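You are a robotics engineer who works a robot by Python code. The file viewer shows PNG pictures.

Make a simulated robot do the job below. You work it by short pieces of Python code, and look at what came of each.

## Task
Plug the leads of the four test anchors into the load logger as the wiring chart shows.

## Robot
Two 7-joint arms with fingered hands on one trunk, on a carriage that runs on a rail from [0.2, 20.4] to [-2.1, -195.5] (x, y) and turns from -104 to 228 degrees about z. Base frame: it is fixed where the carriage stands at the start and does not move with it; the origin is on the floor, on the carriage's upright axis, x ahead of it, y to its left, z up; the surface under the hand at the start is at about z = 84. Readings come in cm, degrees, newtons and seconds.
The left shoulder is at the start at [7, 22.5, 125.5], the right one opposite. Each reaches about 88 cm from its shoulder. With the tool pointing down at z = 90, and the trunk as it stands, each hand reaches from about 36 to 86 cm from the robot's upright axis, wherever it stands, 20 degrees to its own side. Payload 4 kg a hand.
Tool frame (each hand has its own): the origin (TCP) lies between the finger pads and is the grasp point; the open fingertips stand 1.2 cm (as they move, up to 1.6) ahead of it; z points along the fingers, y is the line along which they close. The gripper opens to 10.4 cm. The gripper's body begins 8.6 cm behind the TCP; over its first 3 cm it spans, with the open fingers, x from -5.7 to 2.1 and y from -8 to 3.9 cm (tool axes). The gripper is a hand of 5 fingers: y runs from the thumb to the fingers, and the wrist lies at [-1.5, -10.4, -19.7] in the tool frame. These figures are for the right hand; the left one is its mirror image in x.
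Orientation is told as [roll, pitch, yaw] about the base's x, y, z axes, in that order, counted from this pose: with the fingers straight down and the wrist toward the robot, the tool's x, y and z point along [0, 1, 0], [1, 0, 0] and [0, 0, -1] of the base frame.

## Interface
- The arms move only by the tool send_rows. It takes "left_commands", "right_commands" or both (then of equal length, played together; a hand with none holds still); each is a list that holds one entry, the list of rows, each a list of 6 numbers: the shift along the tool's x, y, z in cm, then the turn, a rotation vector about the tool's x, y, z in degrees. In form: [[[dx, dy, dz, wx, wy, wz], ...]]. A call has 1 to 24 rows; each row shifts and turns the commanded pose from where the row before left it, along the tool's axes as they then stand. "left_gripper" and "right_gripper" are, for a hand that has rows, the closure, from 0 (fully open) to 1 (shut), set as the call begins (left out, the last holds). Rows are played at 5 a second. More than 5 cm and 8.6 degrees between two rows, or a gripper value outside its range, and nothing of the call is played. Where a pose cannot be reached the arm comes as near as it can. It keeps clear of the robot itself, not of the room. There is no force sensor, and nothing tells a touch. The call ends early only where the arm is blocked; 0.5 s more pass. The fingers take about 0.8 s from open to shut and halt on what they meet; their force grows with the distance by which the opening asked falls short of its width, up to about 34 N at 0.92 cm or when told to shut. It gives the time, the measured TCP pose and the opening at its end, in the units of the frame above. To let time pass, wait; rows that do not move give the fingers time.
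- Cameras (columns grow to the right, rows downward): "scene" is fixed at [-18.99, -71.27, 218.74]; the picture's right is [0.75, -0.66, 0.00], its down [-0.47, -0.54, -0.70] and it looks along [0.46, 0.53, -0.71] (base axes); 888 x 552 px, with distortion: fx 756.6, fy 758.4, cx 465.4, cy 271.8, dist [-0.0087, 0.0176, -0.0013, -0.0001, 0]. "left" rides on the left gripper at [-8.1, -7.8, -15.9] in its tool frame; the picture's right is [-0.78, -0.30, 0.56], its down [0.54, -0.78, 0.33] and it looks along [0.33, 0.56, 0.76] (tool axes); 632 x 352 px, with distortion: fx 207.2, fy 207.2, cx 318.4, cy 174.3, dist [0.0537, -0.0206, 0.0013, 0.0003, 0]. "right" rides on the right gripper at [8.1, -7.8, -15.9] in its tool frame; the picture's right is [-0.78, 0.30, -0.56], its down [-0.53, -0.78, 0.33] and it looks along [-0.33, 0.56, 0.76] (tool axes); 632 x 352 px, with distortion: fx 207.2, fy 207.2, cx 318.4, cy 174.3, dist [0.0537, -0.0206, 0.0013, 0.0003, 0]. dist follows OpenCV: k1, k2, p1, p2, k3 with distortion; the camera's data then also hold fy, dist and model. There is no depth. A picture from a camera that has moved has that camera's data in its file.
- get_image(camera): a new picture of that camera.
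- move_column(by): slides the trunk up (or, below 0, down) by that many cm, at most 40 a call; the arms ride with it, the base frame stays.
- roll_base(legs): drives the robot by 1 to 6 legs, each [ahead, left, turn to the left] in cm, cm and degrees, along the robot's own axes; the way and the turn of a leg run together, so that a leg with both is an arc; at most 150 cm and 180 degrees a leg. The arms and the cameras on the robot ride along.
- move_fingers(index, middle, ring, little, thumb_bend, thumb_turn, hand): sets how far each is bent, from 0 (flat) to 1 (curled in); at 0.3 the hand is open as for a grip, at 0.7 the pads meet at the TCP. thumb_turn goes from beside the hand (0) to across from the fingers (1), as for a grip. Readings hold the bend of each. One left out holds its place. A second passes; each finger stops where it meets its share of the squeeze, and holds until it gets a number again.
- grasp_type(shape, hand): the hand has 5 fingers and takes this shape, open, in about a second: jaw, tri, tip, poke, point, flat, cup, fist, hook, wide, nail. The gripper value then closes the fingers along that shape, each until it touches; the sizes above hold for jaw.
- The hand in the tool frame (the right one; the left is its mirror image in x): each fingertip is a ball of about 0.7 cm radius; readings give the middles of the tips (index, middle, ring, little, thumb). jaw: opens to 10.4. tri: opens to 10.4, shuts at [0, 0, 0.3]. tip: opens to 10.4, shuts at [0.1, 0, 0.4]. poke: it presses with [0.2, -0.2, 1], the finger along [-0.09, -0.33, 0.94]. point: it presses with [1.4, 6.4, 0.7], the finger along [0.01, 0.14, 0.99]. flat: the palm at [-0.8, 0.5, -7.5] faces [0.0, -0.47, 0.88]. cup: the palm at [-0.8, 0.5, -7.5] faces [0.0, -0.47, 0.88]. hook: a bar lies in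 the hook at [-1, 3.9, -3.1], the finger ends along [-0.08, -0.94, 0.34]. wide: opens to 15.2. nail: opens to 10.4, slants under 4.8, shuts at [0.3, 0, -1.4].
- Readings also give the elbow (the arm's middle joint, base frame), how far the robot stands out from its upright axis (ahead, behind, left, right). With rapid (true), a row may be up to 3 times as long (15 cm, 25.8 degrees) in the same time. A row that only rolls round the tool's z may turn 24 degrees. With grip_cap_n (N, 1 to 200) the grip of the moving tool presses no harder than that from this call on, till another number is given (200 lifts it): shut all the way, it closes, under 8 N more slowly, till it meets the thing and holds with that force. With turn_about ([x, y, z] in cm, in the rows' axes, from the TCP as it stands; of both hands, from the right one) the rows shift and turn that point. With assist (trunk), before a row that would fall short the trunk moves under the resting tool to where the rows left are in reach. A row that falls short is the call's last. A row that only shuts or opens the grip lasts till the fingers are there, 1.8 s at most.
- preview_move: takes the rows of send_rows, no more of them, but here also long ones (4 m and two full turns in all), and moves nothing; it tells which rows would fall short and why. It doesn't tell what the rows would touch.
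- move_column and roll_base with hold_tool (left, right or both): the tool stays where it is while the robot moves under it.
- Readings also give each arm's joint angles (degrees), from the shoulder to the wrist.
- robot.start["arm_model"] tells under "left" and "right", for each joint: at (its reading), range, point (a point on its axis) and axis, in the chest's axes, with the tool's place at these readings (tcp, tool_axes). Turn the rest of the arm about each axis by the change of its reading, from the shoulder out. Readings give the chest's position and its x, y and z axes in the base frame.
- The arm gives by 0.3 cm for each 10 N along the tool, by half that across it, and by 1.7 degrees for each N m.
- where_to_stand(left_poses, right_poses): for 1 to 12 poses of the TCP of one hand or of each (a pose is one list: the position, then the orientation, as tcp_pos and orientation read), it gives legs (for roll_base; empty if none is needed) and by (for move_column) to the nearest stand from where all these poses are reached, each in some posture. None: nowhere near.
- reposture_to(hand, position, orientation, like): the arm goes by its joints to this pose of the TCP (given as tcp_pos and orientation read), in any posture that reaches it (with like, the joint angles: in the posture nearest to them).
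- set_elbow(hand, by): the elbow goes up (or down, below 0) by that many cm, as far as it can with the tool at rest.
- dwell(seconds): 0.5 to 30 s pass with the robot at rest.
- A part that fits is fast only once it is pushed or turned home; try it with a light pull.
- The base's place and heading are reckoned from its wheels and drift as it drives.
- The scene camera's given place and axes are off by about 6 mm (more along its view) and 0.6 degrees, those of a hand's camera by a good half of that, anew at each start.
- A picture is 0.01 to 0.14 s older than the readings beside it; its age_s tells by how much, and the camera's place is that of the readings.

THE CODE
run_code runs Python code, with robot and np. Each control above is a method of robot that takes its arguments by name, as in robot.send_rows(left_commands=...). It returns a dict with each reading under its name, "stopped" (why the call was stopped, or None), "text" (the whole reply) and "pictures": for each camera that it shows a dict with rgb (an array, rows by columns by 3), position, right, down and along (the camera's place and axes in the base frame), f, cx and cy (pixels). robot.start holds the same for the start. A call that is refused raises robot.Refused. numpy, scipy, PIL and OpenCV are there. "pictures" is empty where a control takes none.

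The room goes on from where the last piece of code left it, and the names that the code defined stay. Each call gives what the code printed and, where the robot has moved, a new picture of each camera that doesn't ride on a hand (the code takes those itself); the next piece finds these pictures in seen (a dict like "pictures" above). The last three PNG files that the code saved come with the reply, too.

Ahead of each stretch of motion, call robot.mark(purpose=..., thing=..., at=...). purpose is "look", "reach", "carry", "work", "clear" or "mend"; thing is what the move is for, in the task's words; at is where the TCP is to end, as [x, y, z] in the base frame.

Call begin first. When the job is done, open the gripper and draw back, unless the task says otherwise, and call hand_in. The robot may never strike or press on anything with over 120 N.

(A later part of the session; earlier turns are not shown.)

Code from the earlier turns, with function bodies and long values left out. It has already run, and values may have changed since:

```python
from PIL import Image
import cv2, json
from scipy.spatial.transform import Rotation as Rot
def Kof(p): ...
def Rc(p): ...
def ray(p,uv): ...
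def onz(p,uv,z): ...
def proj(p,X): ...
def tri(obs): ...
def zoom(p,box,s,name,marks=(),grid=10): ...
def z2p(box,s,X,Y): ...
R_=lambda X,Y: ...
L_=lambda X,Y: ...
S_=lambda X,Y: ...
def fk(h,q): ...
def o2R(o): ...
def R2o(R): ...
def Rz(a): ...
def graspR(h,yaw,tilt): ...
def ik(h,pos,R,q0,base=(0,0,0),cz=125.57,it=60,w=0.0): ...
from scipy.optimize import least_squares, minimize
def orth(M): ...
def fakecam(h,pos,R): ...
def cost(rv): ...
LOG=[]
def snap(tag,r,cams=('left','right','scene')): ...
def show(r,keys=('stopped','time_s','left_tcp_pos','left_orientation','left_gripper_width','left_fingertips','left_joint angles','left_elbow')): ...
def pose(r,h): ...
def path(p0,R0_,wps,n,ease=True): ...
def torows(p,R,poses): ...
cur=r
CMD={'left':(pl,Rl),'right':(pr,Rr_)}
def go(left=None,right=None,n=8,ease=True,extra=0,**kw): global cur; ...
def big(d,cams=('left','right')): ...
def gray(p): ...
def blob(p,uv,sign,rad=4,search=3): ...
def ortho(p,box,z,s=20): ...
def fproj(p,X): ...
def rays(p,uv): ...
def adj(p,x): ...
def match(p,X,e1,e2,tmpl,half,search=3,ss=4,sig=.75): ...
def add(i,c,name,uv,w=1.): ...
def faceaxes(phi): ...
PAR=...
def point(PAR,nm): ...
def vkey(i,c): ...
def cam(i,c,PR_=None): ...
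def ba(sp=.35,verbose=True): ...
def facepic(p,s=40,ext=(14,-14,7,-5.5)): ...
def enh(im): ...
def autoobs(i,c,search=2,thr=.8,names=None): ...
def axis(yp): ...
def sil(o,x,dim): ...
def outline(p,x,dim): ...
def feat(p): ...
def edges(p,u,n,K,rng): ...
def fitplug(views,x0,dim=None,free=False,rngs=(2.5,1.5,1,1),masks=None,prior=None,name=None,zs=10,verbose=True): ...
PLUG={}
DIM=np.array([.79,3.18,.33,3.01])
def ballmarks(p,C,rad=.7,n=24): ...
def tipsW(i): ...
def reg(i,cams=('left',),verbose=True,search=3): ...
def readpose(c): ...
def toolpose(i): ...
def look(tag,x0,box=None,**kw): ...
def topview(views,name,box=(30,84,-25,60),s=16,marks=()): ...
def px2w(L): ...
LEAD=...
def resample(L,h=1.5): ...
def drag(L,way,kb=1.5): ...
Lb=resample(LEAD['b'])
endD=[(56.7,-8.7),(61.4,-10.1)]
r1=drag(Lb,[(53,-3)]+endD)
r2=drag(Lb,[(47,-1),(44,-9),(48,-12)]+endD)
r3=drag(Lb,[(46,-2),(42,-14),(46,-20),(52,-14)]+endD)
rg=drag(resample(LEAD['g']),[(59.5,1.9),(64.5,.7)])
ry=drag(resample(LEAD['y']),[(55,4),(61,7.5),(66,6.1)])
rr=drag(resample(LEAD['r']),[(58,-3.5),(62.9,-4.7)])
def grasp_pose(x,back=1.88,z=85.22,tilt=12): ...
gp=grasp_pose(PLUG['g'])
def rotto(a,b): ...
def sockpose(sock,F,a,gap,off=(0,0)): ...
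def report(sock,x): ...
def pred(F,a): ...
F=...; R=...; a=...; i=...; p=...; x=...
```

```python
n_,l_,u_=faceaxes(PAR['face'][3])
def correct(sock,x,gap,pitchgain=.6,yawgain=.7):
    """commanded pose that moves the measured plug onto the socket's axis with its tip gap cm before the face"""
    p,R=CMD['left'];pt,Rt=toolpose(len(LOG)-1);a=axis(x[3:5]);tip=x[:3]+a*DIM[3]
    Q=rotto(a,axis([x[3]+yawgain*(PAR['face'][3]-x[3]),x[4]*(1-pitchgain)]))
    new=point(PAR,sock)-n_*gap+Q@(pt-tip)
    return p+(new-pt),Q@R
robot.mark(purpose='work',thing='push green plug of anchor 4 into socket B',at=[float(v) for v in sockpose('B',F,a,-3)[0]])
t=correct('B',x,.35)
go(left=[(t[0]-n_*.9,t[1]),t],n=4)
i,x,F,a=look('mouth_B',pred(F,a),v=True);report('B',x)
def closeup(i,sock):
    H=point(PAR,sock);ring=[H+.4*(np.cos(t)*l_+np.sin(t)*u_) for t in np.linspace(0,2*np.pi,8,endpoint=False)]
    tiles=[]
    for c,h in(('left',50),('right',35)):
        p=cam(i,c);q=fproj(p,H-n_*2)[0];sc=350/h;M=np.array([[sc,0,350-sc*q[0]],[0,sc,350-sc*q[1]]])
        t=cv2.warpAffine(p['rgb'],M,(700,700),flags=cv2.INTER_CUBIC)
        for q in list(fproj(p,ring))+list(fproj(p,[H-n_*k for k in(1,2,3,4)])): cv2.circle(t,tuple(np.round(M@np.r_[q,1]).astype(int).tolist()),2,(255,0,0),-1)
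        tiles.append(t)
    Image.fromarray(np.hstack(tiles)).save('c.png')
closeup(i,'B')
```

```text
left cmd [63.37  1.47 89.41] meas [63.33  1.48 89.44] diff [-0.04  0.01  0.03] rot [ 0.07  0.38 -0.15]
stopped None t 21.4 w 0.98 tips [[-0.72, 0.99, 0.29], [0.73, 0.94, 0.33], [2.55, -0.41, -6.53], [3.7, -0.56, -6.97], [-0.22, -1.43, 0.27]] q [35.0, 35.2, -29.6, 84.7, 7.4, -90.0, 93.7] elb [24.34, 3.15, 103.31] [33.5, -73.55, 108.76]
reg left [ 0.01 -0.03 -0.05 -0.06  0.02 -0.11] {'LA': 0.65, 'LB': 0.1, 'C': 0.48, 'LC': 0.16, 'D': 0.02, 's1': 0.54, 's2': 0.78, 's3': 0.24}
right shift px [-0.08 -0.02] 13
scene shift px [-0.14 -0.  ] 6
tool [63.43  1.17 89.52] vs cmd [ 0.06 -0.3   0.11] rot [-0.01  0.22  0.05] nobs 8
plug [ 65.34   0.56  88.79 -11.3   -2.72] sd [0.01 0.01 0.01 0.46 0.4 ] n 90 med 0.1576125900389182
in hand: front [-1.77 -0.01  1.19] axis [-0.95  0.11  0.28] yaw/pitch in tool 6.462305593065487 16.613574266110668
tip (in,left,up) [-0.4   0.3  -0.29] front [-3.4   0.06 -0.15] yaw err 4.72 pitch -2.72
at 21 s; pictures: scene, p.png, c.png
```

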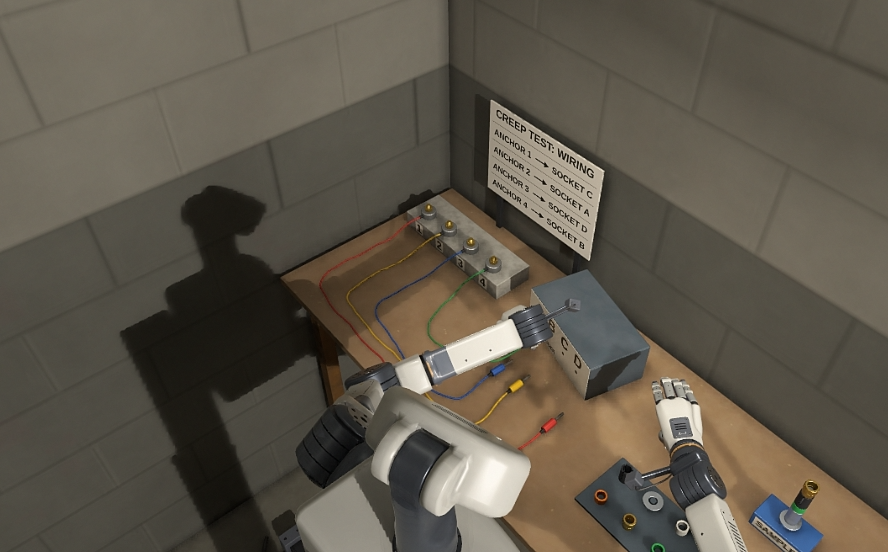

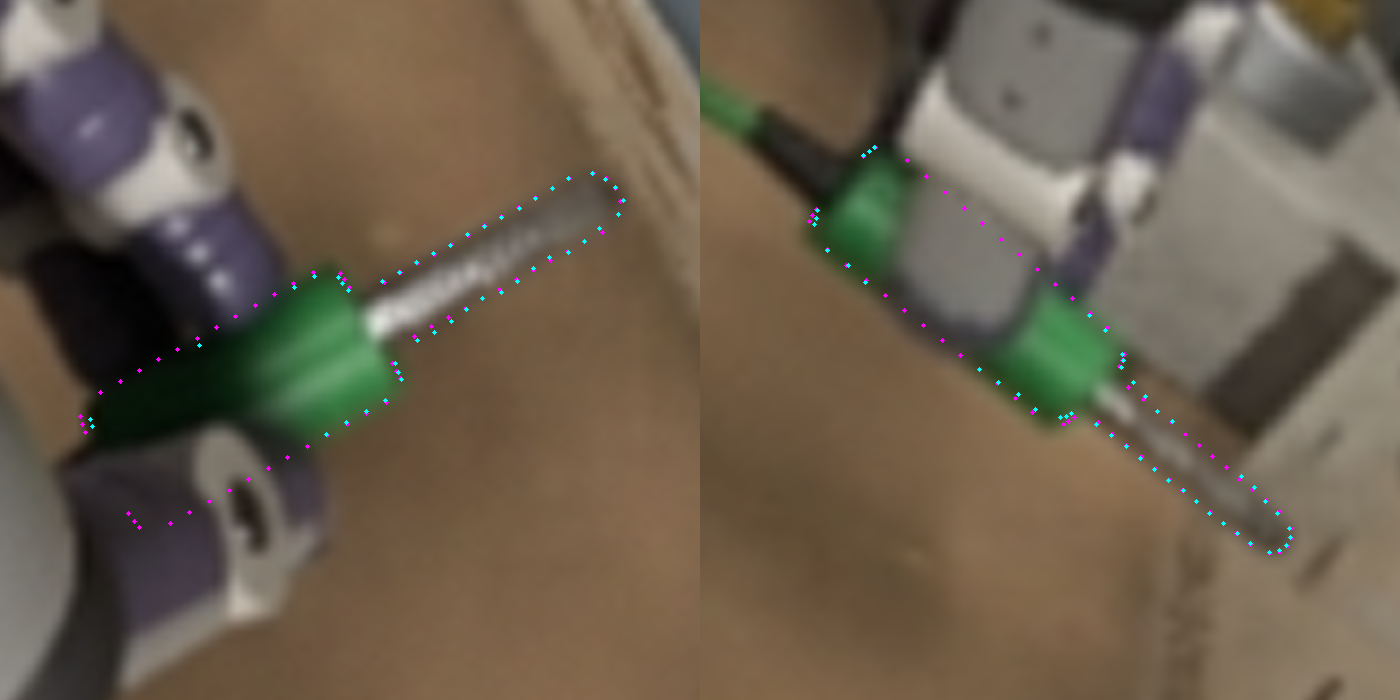

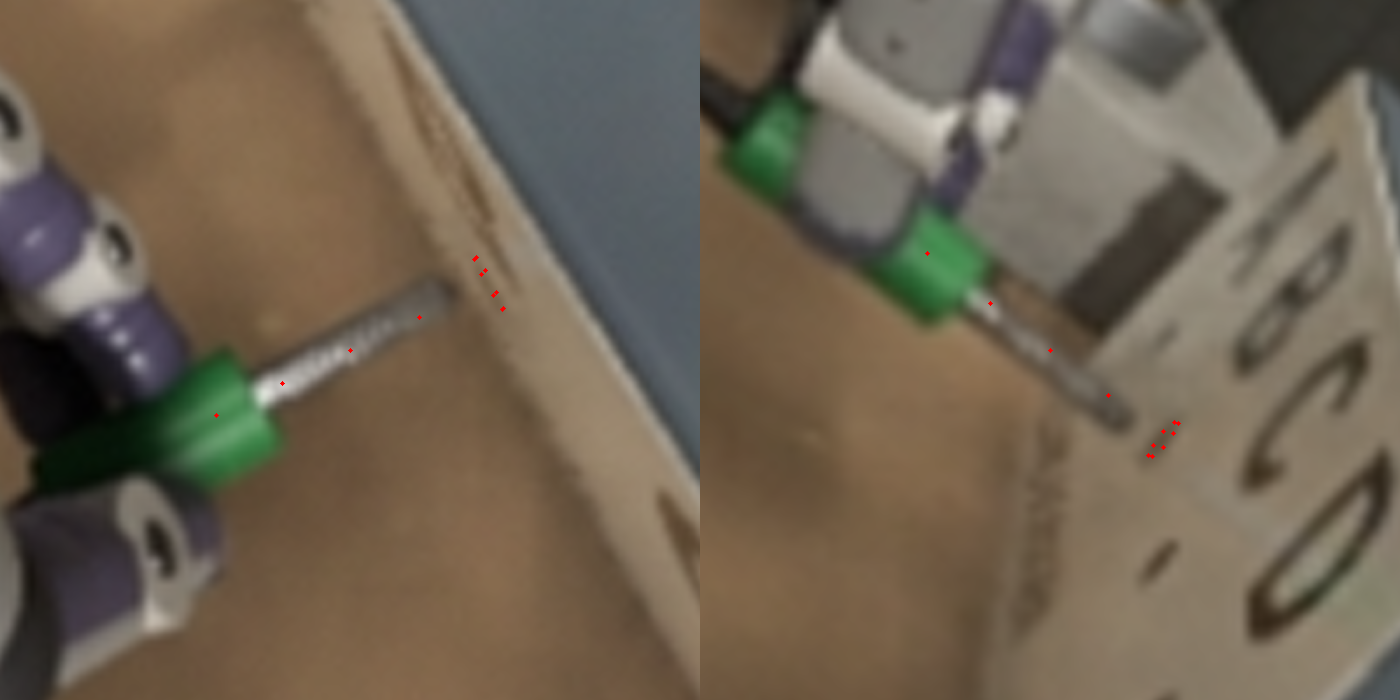

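```python
import time
time.sleep(1)
i,x2,F2,a2=look('mouth_B2',x);report('B',x2)
idx=[j for j,e in enumerate(LOG) if e['tag'] in('grip_blue','grip_green','pre_B','mouth_B','mouth_B2')]
tl=[cv2.resize(LOG[j]['left']['rgb'][165:245,290:380],None,fx=6,fy=6,interpolation=cv2.INTER_CUBIC) for j in idx];tl.append(tl[0]*0)
im=np.vstack([np.hstack(tl[:3]),np.hstack(tl[3:])]);Image.fromarray((255*(im/255.)**.6).astype(np.uint8)).save('l.png')
for j in idx: print(LOG[j]['tag'],LOG[j]['r']['left_bend'],LOG[j]['r']['left_gripper_width'],LOG[j]['r']['left_fingertips'])
print(cur['text'])
```

```text
tool [63.43  1.17 89.52] vs cmd [ 0.06 -0.3   0.11] rot [0.01 0.2  0.04] nobs 8
plug [ 65.34   0.53  88.81 -10.55  -3.03] sd [0.01 0.02 0.01 0.56 0.38] n 91 med 0.15441690048204537
in hand: front [-1.78 -0.03  1.18] axis [-0.95  0.12  0.29] yaw/pitch in tool 7.261645250792185 16.94261930086213
tip (in,left,up) [-0.4   0.32 -0.29] front [-3.39  0.03 -0.14] yaw err 5.47 pitch -3.03
grip_blue [0.67, 0.67, 0.95, 0.96, 0.63, 1.0] 1.36 [[-0.81, 1.21, 0.42], [0.8, 1.11, 0.4], [2.37, -0.72, -5.61], [3.69, -0.92, -6.16], [-0.01, -1.86, 0.29]]
grip_green [0.68, 0.67, 0.96, 0.97, 0.64, 1.0] 1.29 [[-0.86, 1.06, 0.41], [0.78, 1.04, 0.24], [2.43, -0.75, -5.73], [3.61, -0.77, -6.31], [-0.18, -1.39, 0.22]]
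pre_B [0.69, 0.68, 1.0, 1.0, 0.64, 1.0] 0.96 [[-0.86, 1.02, 0.28], [0.48, 1.06, 0.29], [2.55, -0.41, -6.53], [3.7, -0.56, -6.97], [-0.18, -1.39, 0.22]]
mouth_B [0.69, 0.69, 1.0, 1.0, 0.64, 1.0] 0.98 [[-0.72, 0.99, 0.29], [0.73, 0.94, 0.33], [2.55, -0.41, -6.53], [3.7, -0.56, -6.97], [-0.22, -1.43, 0.27]]
mouth_B2 [0.69, 0.69, 1.0, 1.0, 0.64, 1.0] 0.98 [[-0.72, 0.99, 0.29], [0.73, 0.94, 0.33], [2.55, -0.41, -6.53], [3.7, -0.56, -6.97], [-0.22, -1.43, 0.27]]
time_s: 21.4
left_tcp_pos: [63.33, 1.48, 89.44]
left_orientation: [-13.7, 0.0, 72.3]
left_gripper_width: 0.98
left_shape: tri
left_bend: [0.69, 0.69, 1.0, 1.0, 0.64, 1.0]
left_fingertips: [[-0.72, 0.99, 0.29], [0.73, 0.94, 0.33], [2.55, -0.41, -6.53], [3.7, -0.56, -6.97], [-0.22, -1.43, 0.27]]
left_joint angles: [35.0, 35.2, -29.6, 84.7, 7.4, -90.0, 93.7]
left_elbow: [24.34, 3.15, 103.31]
right_tcp_pos: [66.38, -32.51, 95.63]
right_orientation: [-14.0, -38.4, 59.4]
right_gripper_width: 10.38
right_shape: jaw
right_bend: [0.3, 0.3, 0.3, 0.3, 0.3, 0.97]
right_fingertips: [[0.53, 5.88, 0.25], [-1.09, 5.86, 0.38], [-2.8, 5.9, -0.05], [-4.3, 5.72, -1.92], [0.04, -5.88, 0.24]]
right_joint angles: [57.5, 25.0, -77.3, 81.7, -161.6, 10.3, -147.1]
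right_elbow: [33.5, -73.55, 108.76]
left joints allow a turn about the tool's z of: [80.0, -100.0]
trunk travel left (down, up): [-75.0, 19.0]
robot x, y, heading: [-0.69, -38.19, 0.2]
stands out: [72.4, 22.8, 80.9, 179.4]
chest position: [-0.43, -38.33, 125.43]
chest axes: [[1.0, 0.0029, -0.0001], [-0.0029, 1.0, 0.0], [0.0001, 0.0, 1.0]]
at 21 s; pictures: p.png, l.png
```

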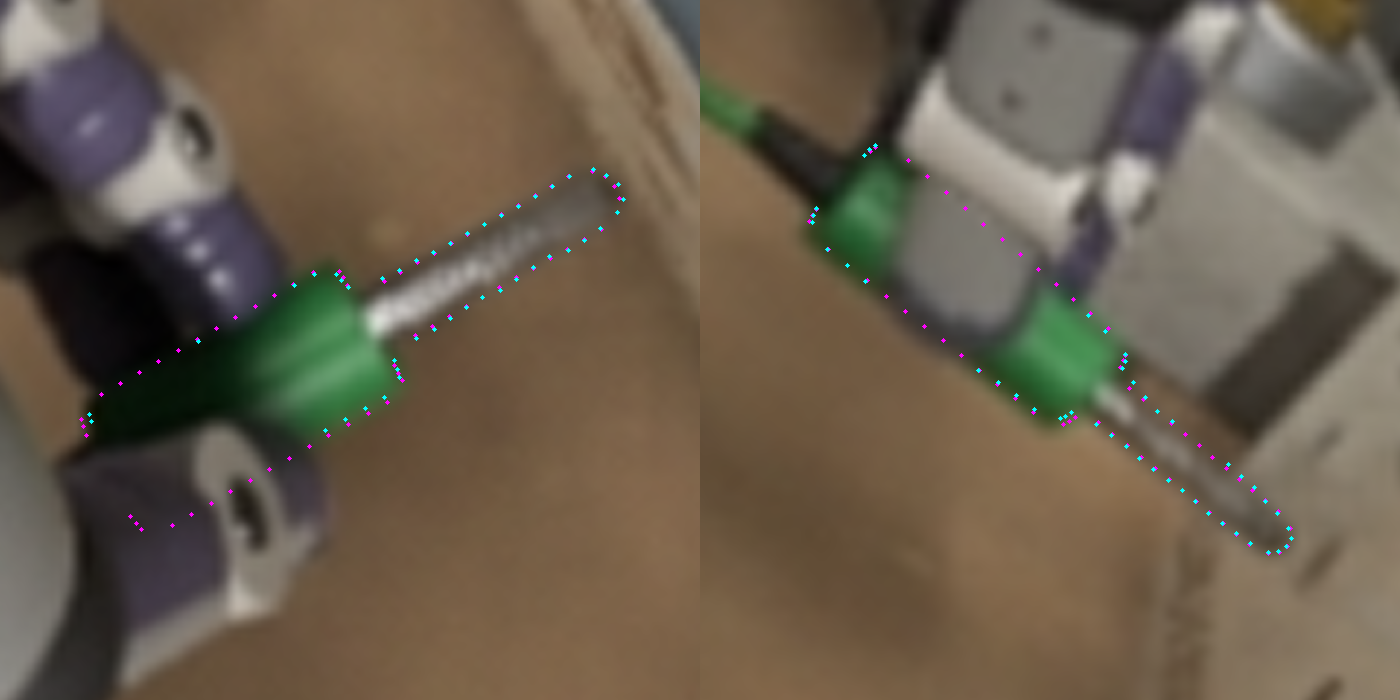

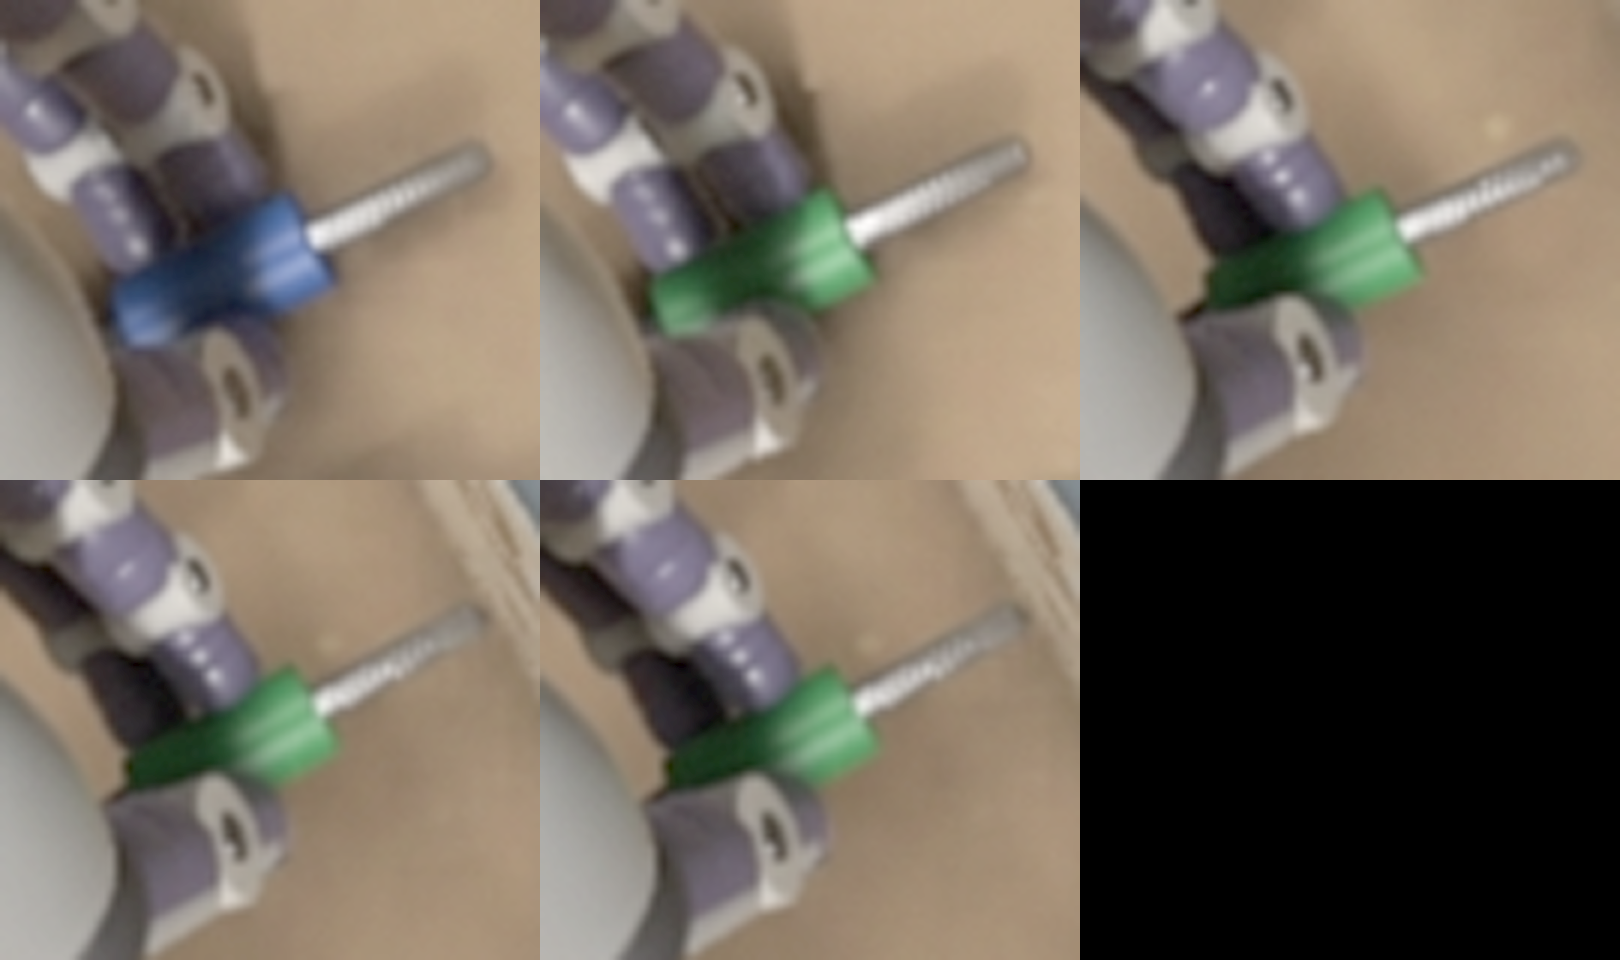

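```python
x=(x+x2)/2
t=correct('B',x,.35,.7,.7)
go(left=[t],n=2,grip_cap_n=12)
i,x,F,a=look('mouth_B3',pred(F,a),v=True,rngs=(4,3,2,1.5,1));report('B',x);closeup(i,'B');print(cur['left_bend'])
```

```text
left cmd [63.39  1.46 89.53] meas [63.24  1.29 89.68] diff [-0.15 -0.17  0.15] rot [ 0.13 -0.05 -0.19]
stopped None t 22.3 w 1.02 tips [[-0.96, 0.97, 0.35], [0.98, 0.95, 0.34], [2.55, -0.41, -6.53], [3.7, -0.56, -6.97], [0.0, -1.47, 0.35]] q [32.8, 37.1, -28.8, 87.2, 8.5, -86.1, 92.6] elb [22.84, 3.78, 103.17] [33.5, -73.55, 108.76]
reg left [ 0.06 -0.07  0.07  0.06  0.06 -0.16] {'A': 0.23, 'LA': 0.12, 'B': 0.22, 'LB': 0.07, 'C': 0.21, 'LC': 0.12, 'D': 0.1, 's3': 0.46}
right shift px [-0.11 -0.13] 13
scene shift px [-0.15  0.02] 8
tool [63.44  1.21 89.67] vs cmd [ 0.04 -0.25  0.14] rot [ 0.16 -0.27 -0.06] nobs 8
plug [ 65.28   0.5   88.99 -16.32  -0.15] sd [0.02 0.01 0.02 0.42 0.41] n 86 med 0.2415058927839131
in hand: front [-1.71 -0.    1.21] axis [-0.96  0.08  0.28] yaw/pitch in tool 5.0558343858426955 16.474134274236004
tip (in,left,up) [-0.42 -0.04  0.04] front [-3.43 -0.02  0.04] yaw err -0.3 pitch -0.15
[0.68, 0.68, 1.0, 1.0, 0.65, 1.0]
at 22 s; pictures: scene, p.png, c.png
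```

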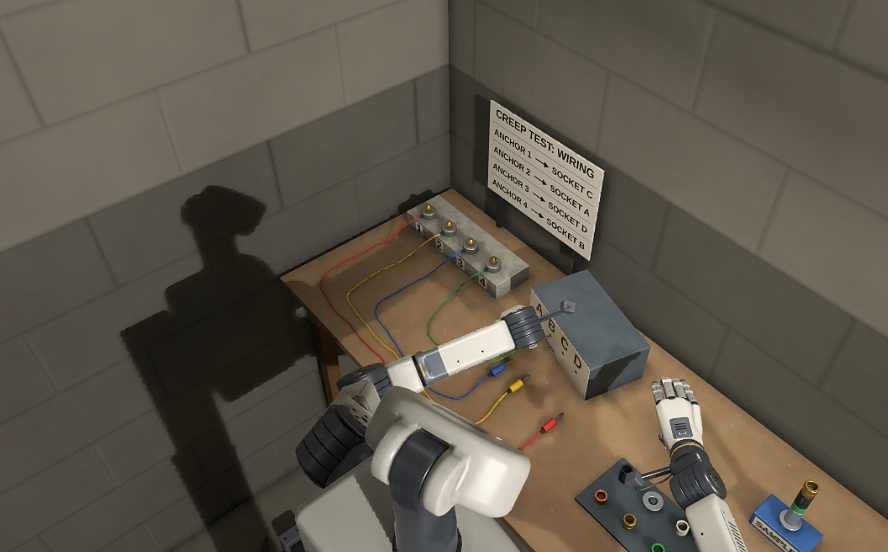

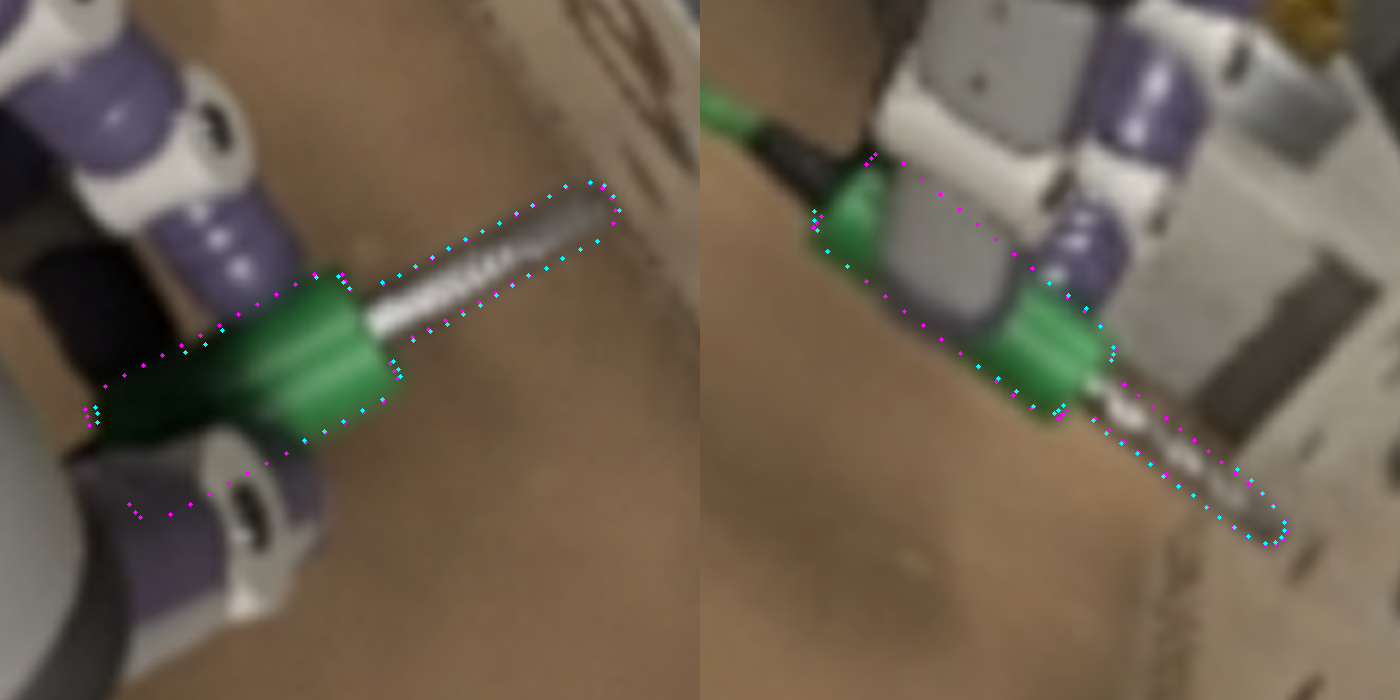

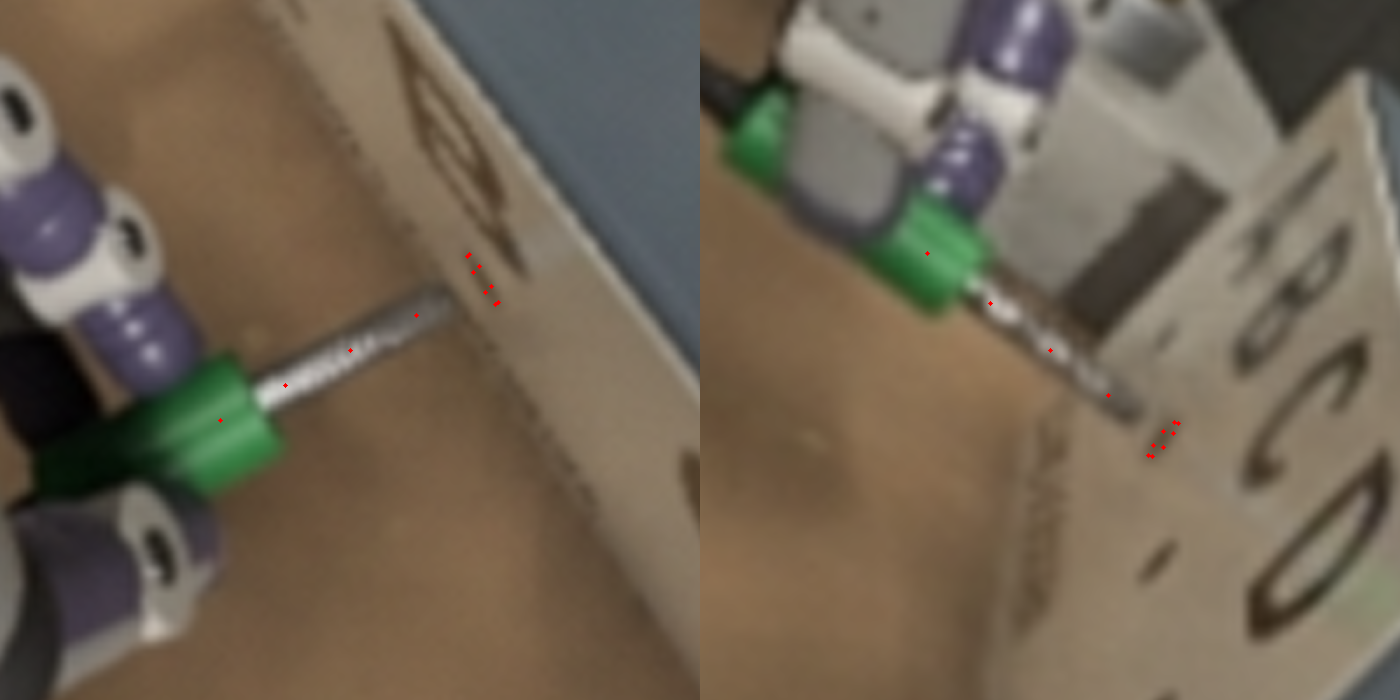

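```python
def look(tag,x0,sock=None,v=False,**kw):
    d=snap(tag,cur);i=len(LOG)-1;reg(i,verbose=v);p,R=toolpose(i);B=np.array([n_,l_,u_])
    print('tool',p,'vs cmd (in,left,up)',B@(p-CMD['left'][0]),'rot',B@np.degrees(Rot.from_matrix(R@CMD['left'][1].T).as_rotvec()),'nobs',len(LOG[i]['ob']))
    if callable(x0): x0=x0(p,R)
    tw=tipsW(i);cl,cr=cam(i,'left'),cam(i,'right');O=PAR['face'][:3]
    def mk(c,which):
        def m(u,K):
            D=rays(c,u);bad=np.zeros(len(u),bool);o=c['position']
            for C,rad in which: bad|=np.linalg.norm(np.cross(C-o,D),axis=1)<rad
            X=sil(o,x0,DIM)[0];dep=(X-O)@n_;bad|=dep>-.12
            if (o-O)@n_>-.2:   # camera over the logger: its top hides what is close to the face
                t=(O[2]+6.0-o[2])/(X[:,2]-o[2]);bad|=((o+(X-o)*t[:,None])-O)@n_>-.1
            return bad
        return m
    th=[(tw[2]-R[:,2]*t-R[:,1]*t*.2,1.0+.1*t) for t in(0,.5,1,1.5,2)]
    x=fitplug([cl,cr],x0,masks=[mk(cl,[(tw[2],.85)]+th[2:4]+[(tw[0],.7),(tw[1],.7)]),mk(cr,th)],name='p.png',**kw)
    F=R.T@(x[:3]-p);a=R.T@axis(x[3:5]);print('in hand: front',F,'yaw/pitch in tool',np.degrees([np.arctan2(a[1],-a[0]),np.arctan2(a[2],-a[0])]))
    LOG[i].update(x=x,F=F,a=a,tool=(p,R))
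    if sock: report(sock,x);closeup(i,sock)
    return i,x,F,a
p,R=CMD['left']
go(left=[(p+n_*1.4+l_*.03-u_*.03,R)],n=4)
i,x,F,a=look('in_B',pred(F,a),'B',v=True,rngs=(3,2,1.5,1))
```

```text
left cmd [64.74  1.1  89.5 ] meas [64.61  0.95 89.63] diff [-0.13 -0.15  0.13] rot [ 0.22 -0.09  0.01]
stopped None t 23.4 w 0.88 tips [[-0.96, 1.08, 0.41], [0.98, 0.95, 0.34], [2.55, -0.41, -6.53], [3.7, -0.56, -6.97], [0.0, -1.47, 0.35]] q [35.5, 35.9, -30.6, 83.9, 8.6, -85.3, 92.8] elb [24.13, 3.47, 103.55] [33.5, -73.55, 108.76]
reg left [ 0.   -0.17  0.02 -0.01  0.04 -0.22] {'C': 0.81, 'LC': 0.05, 'D': 0.01, 's3': 0.26}
right shift px [-0.12  0.  ] 12
scene shift px [-0.07 -0.02] 7
tool [64.75  0.84 89.63] vs cmd (in,left,up) [ 0.08 -0.25  0.13] rot [ 0.2  -0.16  0.18] nobs 4
plug [ 66.53   0.06  88.99 -15.22   1.49] sd [0.01 0.01 0.02 0.55 0.66] n 68 med 0.27594556681789084
in hand: front [-1.69 -0.1   1.15] yaw/pitch in tool [ 5.9  14.78]
tip (in,left,up) [ 0.89 -0.05  0.13] front [-2.11 -0.09  0.05] yaw err 0.8 pitch 1.49
at 23 s; pictures: scene, p.png, c.png
```

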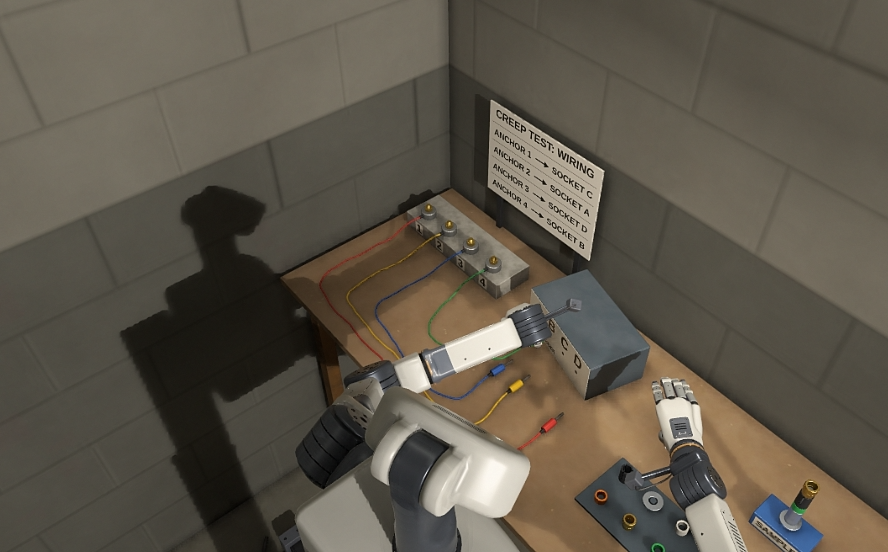

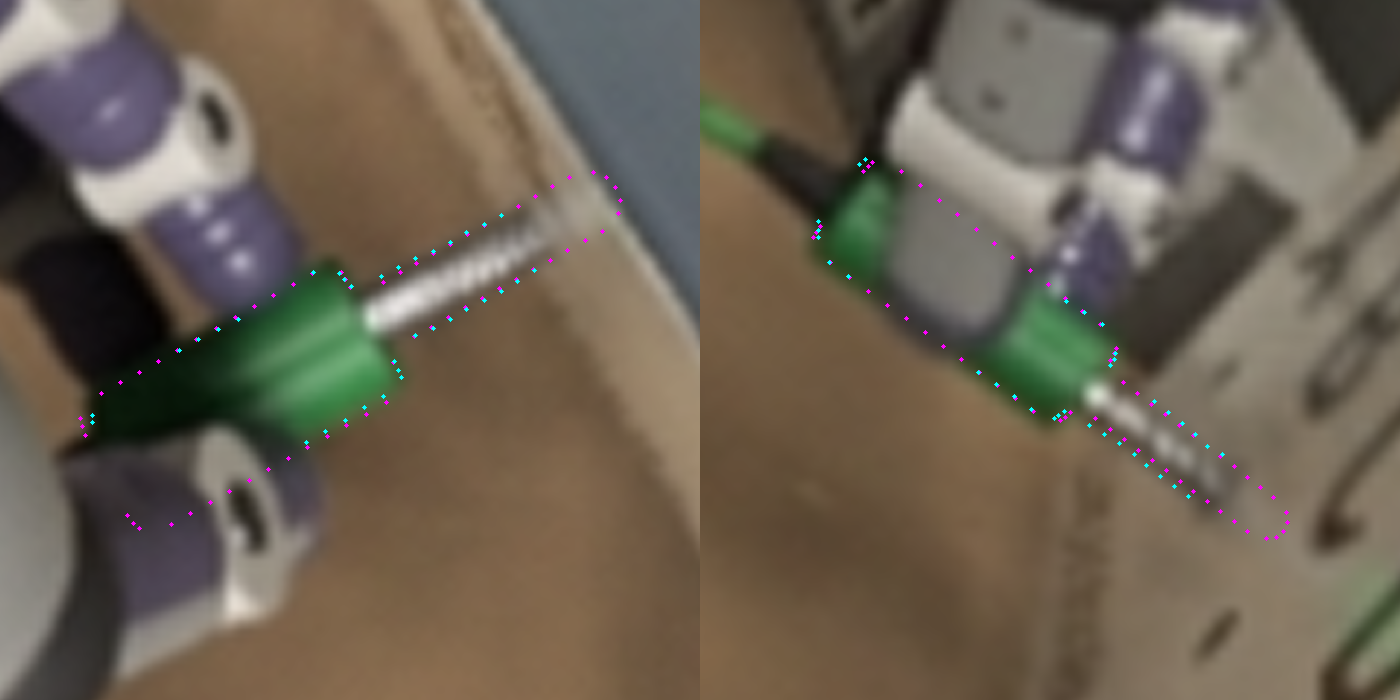

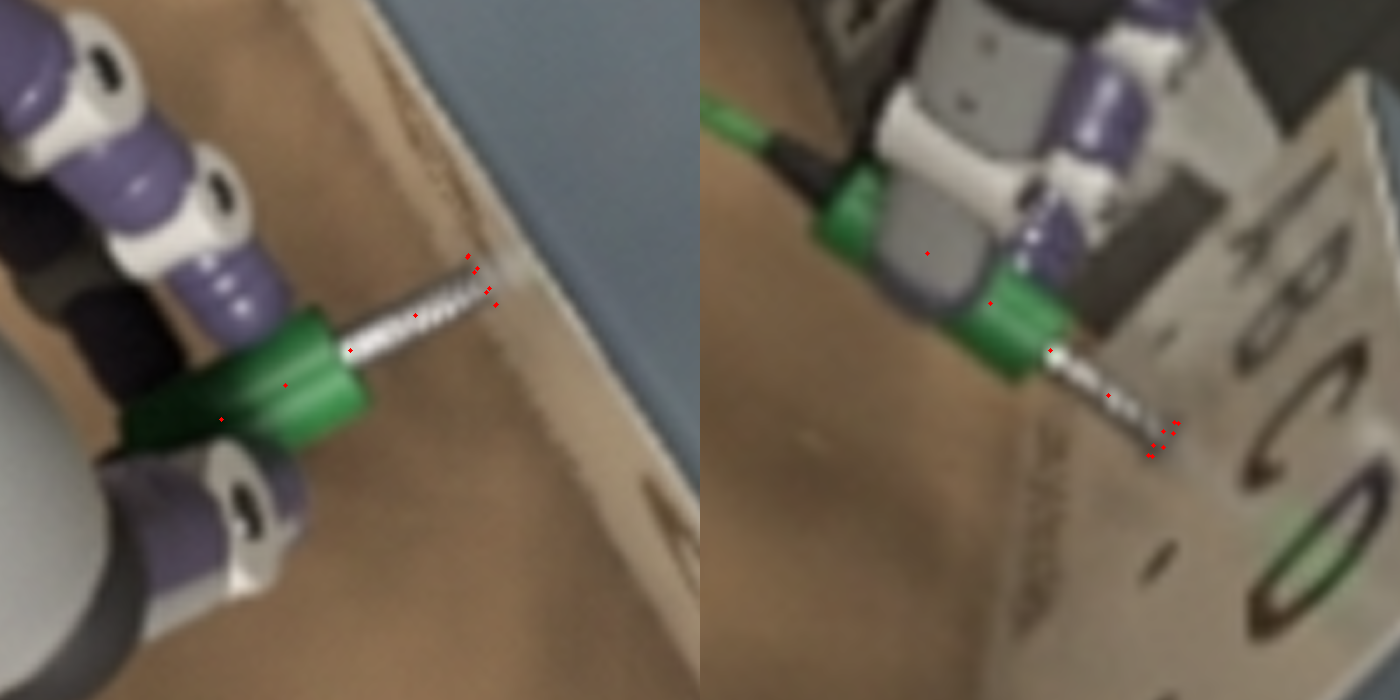

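```python
p,R=CMD['left']
go(left=[(p+n_*2.2+l_*.03-u_*.02,R)],n=5,grip_cap_n=20)
i,x,F,a=look('home_B',pred(F,a),'B',v=True,rngs=(3,2,1.5,1));big(LOG[i],('left',))
```

```text
left cmd [66.87  0.53 89.48] meas [66.29  0.54 89.9 ] diff [-0.58  0.01  0.42] rot [0.39 0.06 0.01]
stopped None t 24.9 w 0.81 tips [[-0.78, 0.71, 0.32], [0.8, 0.9, 0.27], [2.56, -0.49, -6.38], [3.7, -0.56, -6.97], [0.35, -1.43, 0.18]] q [38.6, 33.5, -31.3, 79.2, 7.8, -84.4, 91.5] elb [25.85, 1.98, 104.08] [33.5, -73.55, 108.76]
reg left [ 0.14 -0.02  0.1   0.02  0.05 -0.01] {'s2': 1.63, 's3': 0.11}
right shift px [0.44 1.4 ] 10
scene shift px [-0.11 -0.1 ] 7
tool [66.38  0.42 89.85] vs cmd (in,left,up) [-0.44 -0.24  0.37] rot [0.33 0.26 0.08] nobs 2
plug [67.54 -0.09 88.84 -9.43 -0.84] sd [0.02 0.03 0.03 1.67 0.89] n 35 med 0.13376908061323173
in hand: front [-0.94 -0.07  1.32] yaw/pitch in tool [12.09 16.76]
tip (in,left,up) [ 1.89  0.38 -0.15] front [-1.1   0.04 -0.1 ] yaw err 6.59 pitch -0.84
at 25 s; pictures: scene, p.png, c.png, l.png
```

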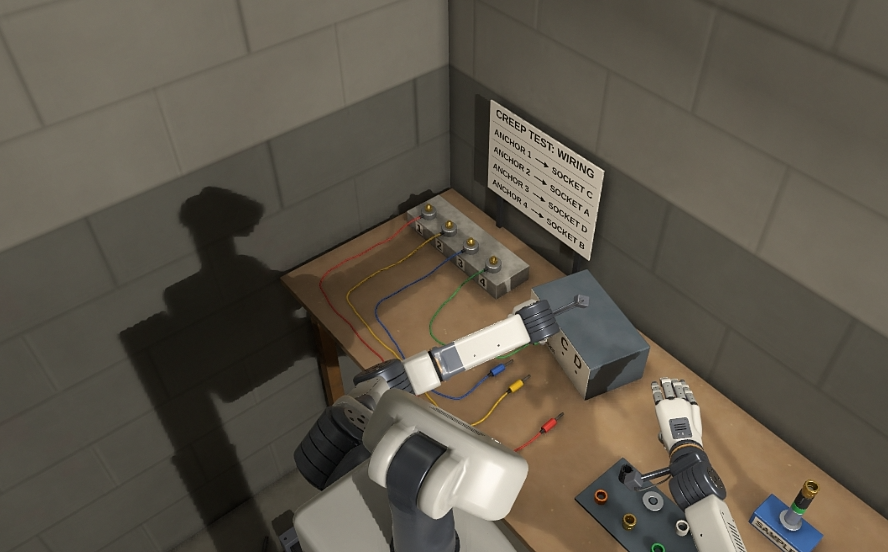

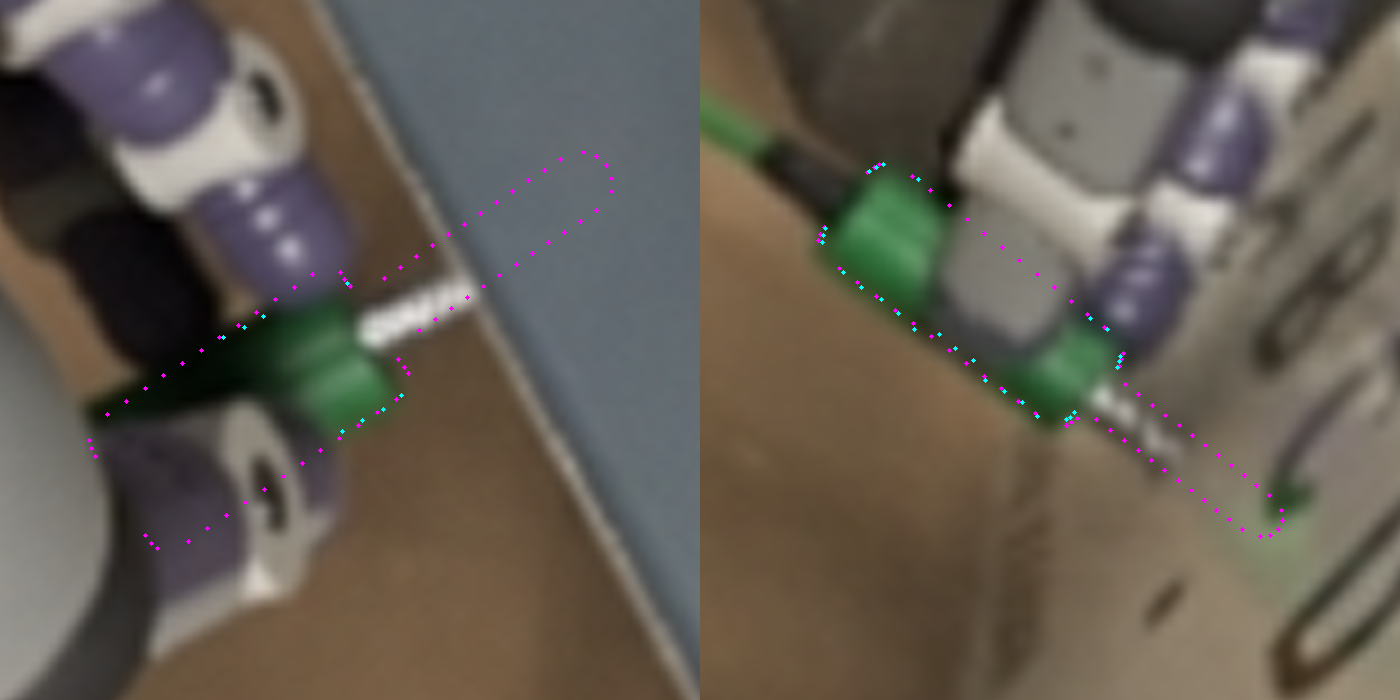

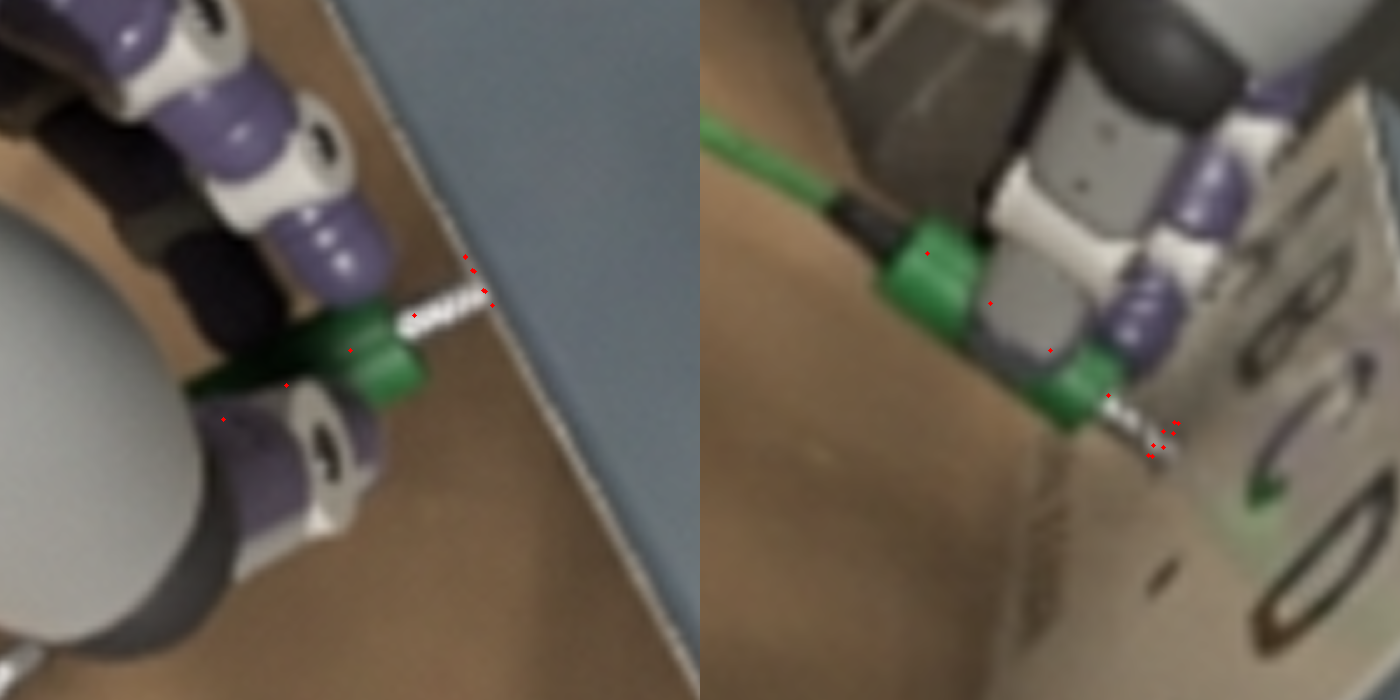

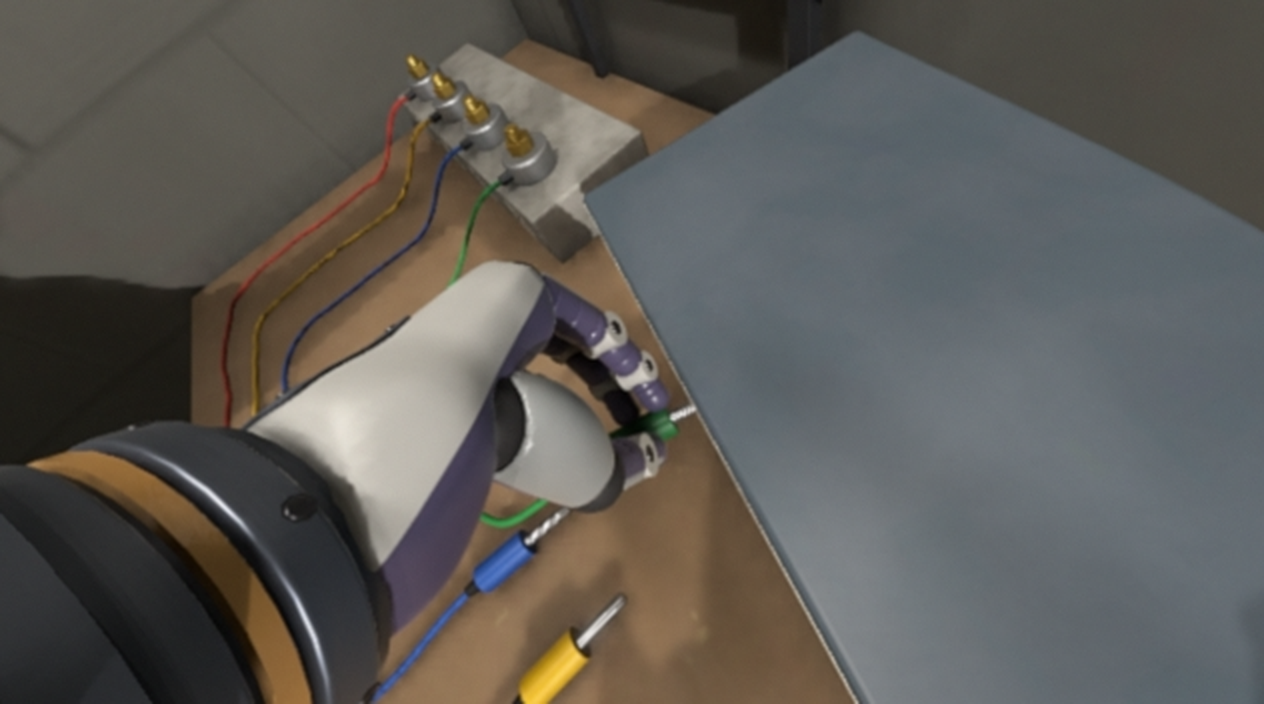

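```python
def regR(i,verbose=True):
    LOG[i]['rmoved']=True
    for k in('position','right','down','along'): LOG[i]['right'][k]=LOG[3]['right'][k]
    k=vkey(i,'right');x0=PAR['v_3_right'];PAR[k]=x0.copy()
    for s_ in (2,1):
        ob=autoobs(i,'right',search=s_,thr=.78)
        X=np.array([point(PAR,o[2]) for o in ob]);U=np.array([o[3] for o in ob]);Wt=np.array([o[4] for o in ob])[:,None]
        base_=adj(LOG[i]['right'],PAR['right'])
        s=least_squares(lambda x:np.r_[((fproj(adj(base_,x),X)-U)*Wt/.3).ravel(),(x-x0)/([.12]*3+[.15]*3)],PAR[k],loss='cauchy',f_scale=1.5);PAR[k]=s.x
    c=cam(i,'right');c3=cam(3,'right')
    if verbose: print('right cam moved',np.array([n_,l_,u_])@(c['position']-c3['position']),np.degrees(Rot.from_matrix(Rc(c)@Rc(c3).T).as_rotvec()),{o[2]:round(float(e),2) for o,e in zip(ob,np.linalg.norm(fproj(c,X)-U,axis=1))})
regR(i);regR(i-1)
print(cur['text'])
def gam(p,g=.7): 
    q=dict(p);q['rgb']=(255*(p['rgb']/255.)**g).astype(np.uint8);return q
H=point(PAR,'B')
def axmarks(p,H,gap):
    x=np.r_[H-n_*gap,PAR['face'][3],0];return list(outline(p,x,DIM)[0])+list(fproj(p,[H+.4*(np.cos(t)*l_+np.sin(t)*u_) for t in np.linspace(0,2*np.pi,12,endpoint=False)]))
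zoom(gam(cam(i,'left')),(295,175,365,245),18,'l.png',axmarks(cam(i,'left'),H,1.2))
zoom(gam(cam(i,'right')),(165,50,235,120),18,'r.png',axmarks(cam(i,'right'),H,1.2))
```

```text
right cam moved [-0.27 -0.08  0.09] [ 0.07 -0.18 -0.09] {'LB': 0.1, 'C': 0.11, 'D': 0.07, 'LD': 0.1, 's1': 0.09, 's2': 0.52, 's3': 0.43, 's4': 0.6, 's5': 0.12, 's6': 0.02, 's10': 0.38}
right cam moved [-0.02 -0.01 -0.02] [ 0.03 -0.06 -0.03] {'LA': 0.59, 'LB': 0.07, 'C': 0.3, 'LC': 0.13, 'D': 0.06, 'LD': 0.22, 's1': 0.19, 's2': 0.12, 's3': 0.44, 's5': 0.14, 's6': 0.06, 's10': 0.5}
time_s: 24.9
left_tcp_pos: [66.29, 0.54, 89.9]
left_orientation: [-15.9, -0.5, 68.9]
left_gripper_width: 0.81
left_shape: tri
left_bend: [0.7, 0.7, 1.0, 1.0, 0.65, 1.0]
left_fingertips: [[-0.78, 0.71, 0.32], [0.8, 0.9, 0.27], [2.56, -0.49, -6.38], [3.7, -0.56, -6.97], [0.35, -1.43, 0.18]]
left_joint angles: [38.6, 33.5, -31.3, 79.2, 7.8, -84.4, 91.5]
left_elbow: [25.85, 1.98, 104.08]
right_tcp_pos: [66.24, -32.61, 95.81]
right_orientation: [-14.1, -38.5, 59.5]
right_gripper_width: 10.38
right_shape: jaw
right_bend: [0.3, 0.3, 0.3, 0.3, 0.3, 0.97]
right_fingertips: [[0.53, 5.88, 0.25], [-1.09, 5.86, 0.38], [-2.8, 5.9, -0.05], [-4.3, 5.72, -1.92], [0.04, -5.88, 0.24]]
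right_joint angles: [57.5, 25.0, -77.3, 81.7, -161.5, 10.2, -147.0]
right_elbow: [33.5, -73.55, 108.76]
left joints allow a turn about the tool's z of: [80.0, -80.0]
trunk travel left (down, up): [-75.0, 19.0]
robot x, y, heading: [-0.69, -38.19, 0.2]
stands out: [72.2, 22.8, 80.9, 179.4]
chest position: [-0.73, -38.36, 125.44]
chest axes: [[1.0, 0.0029, 0.0029], [-0.0029, 1.0, 0.0004], [-0.0029, -0.0004, 1.0]]
at 25 s; pictures: l.png, r.png
```

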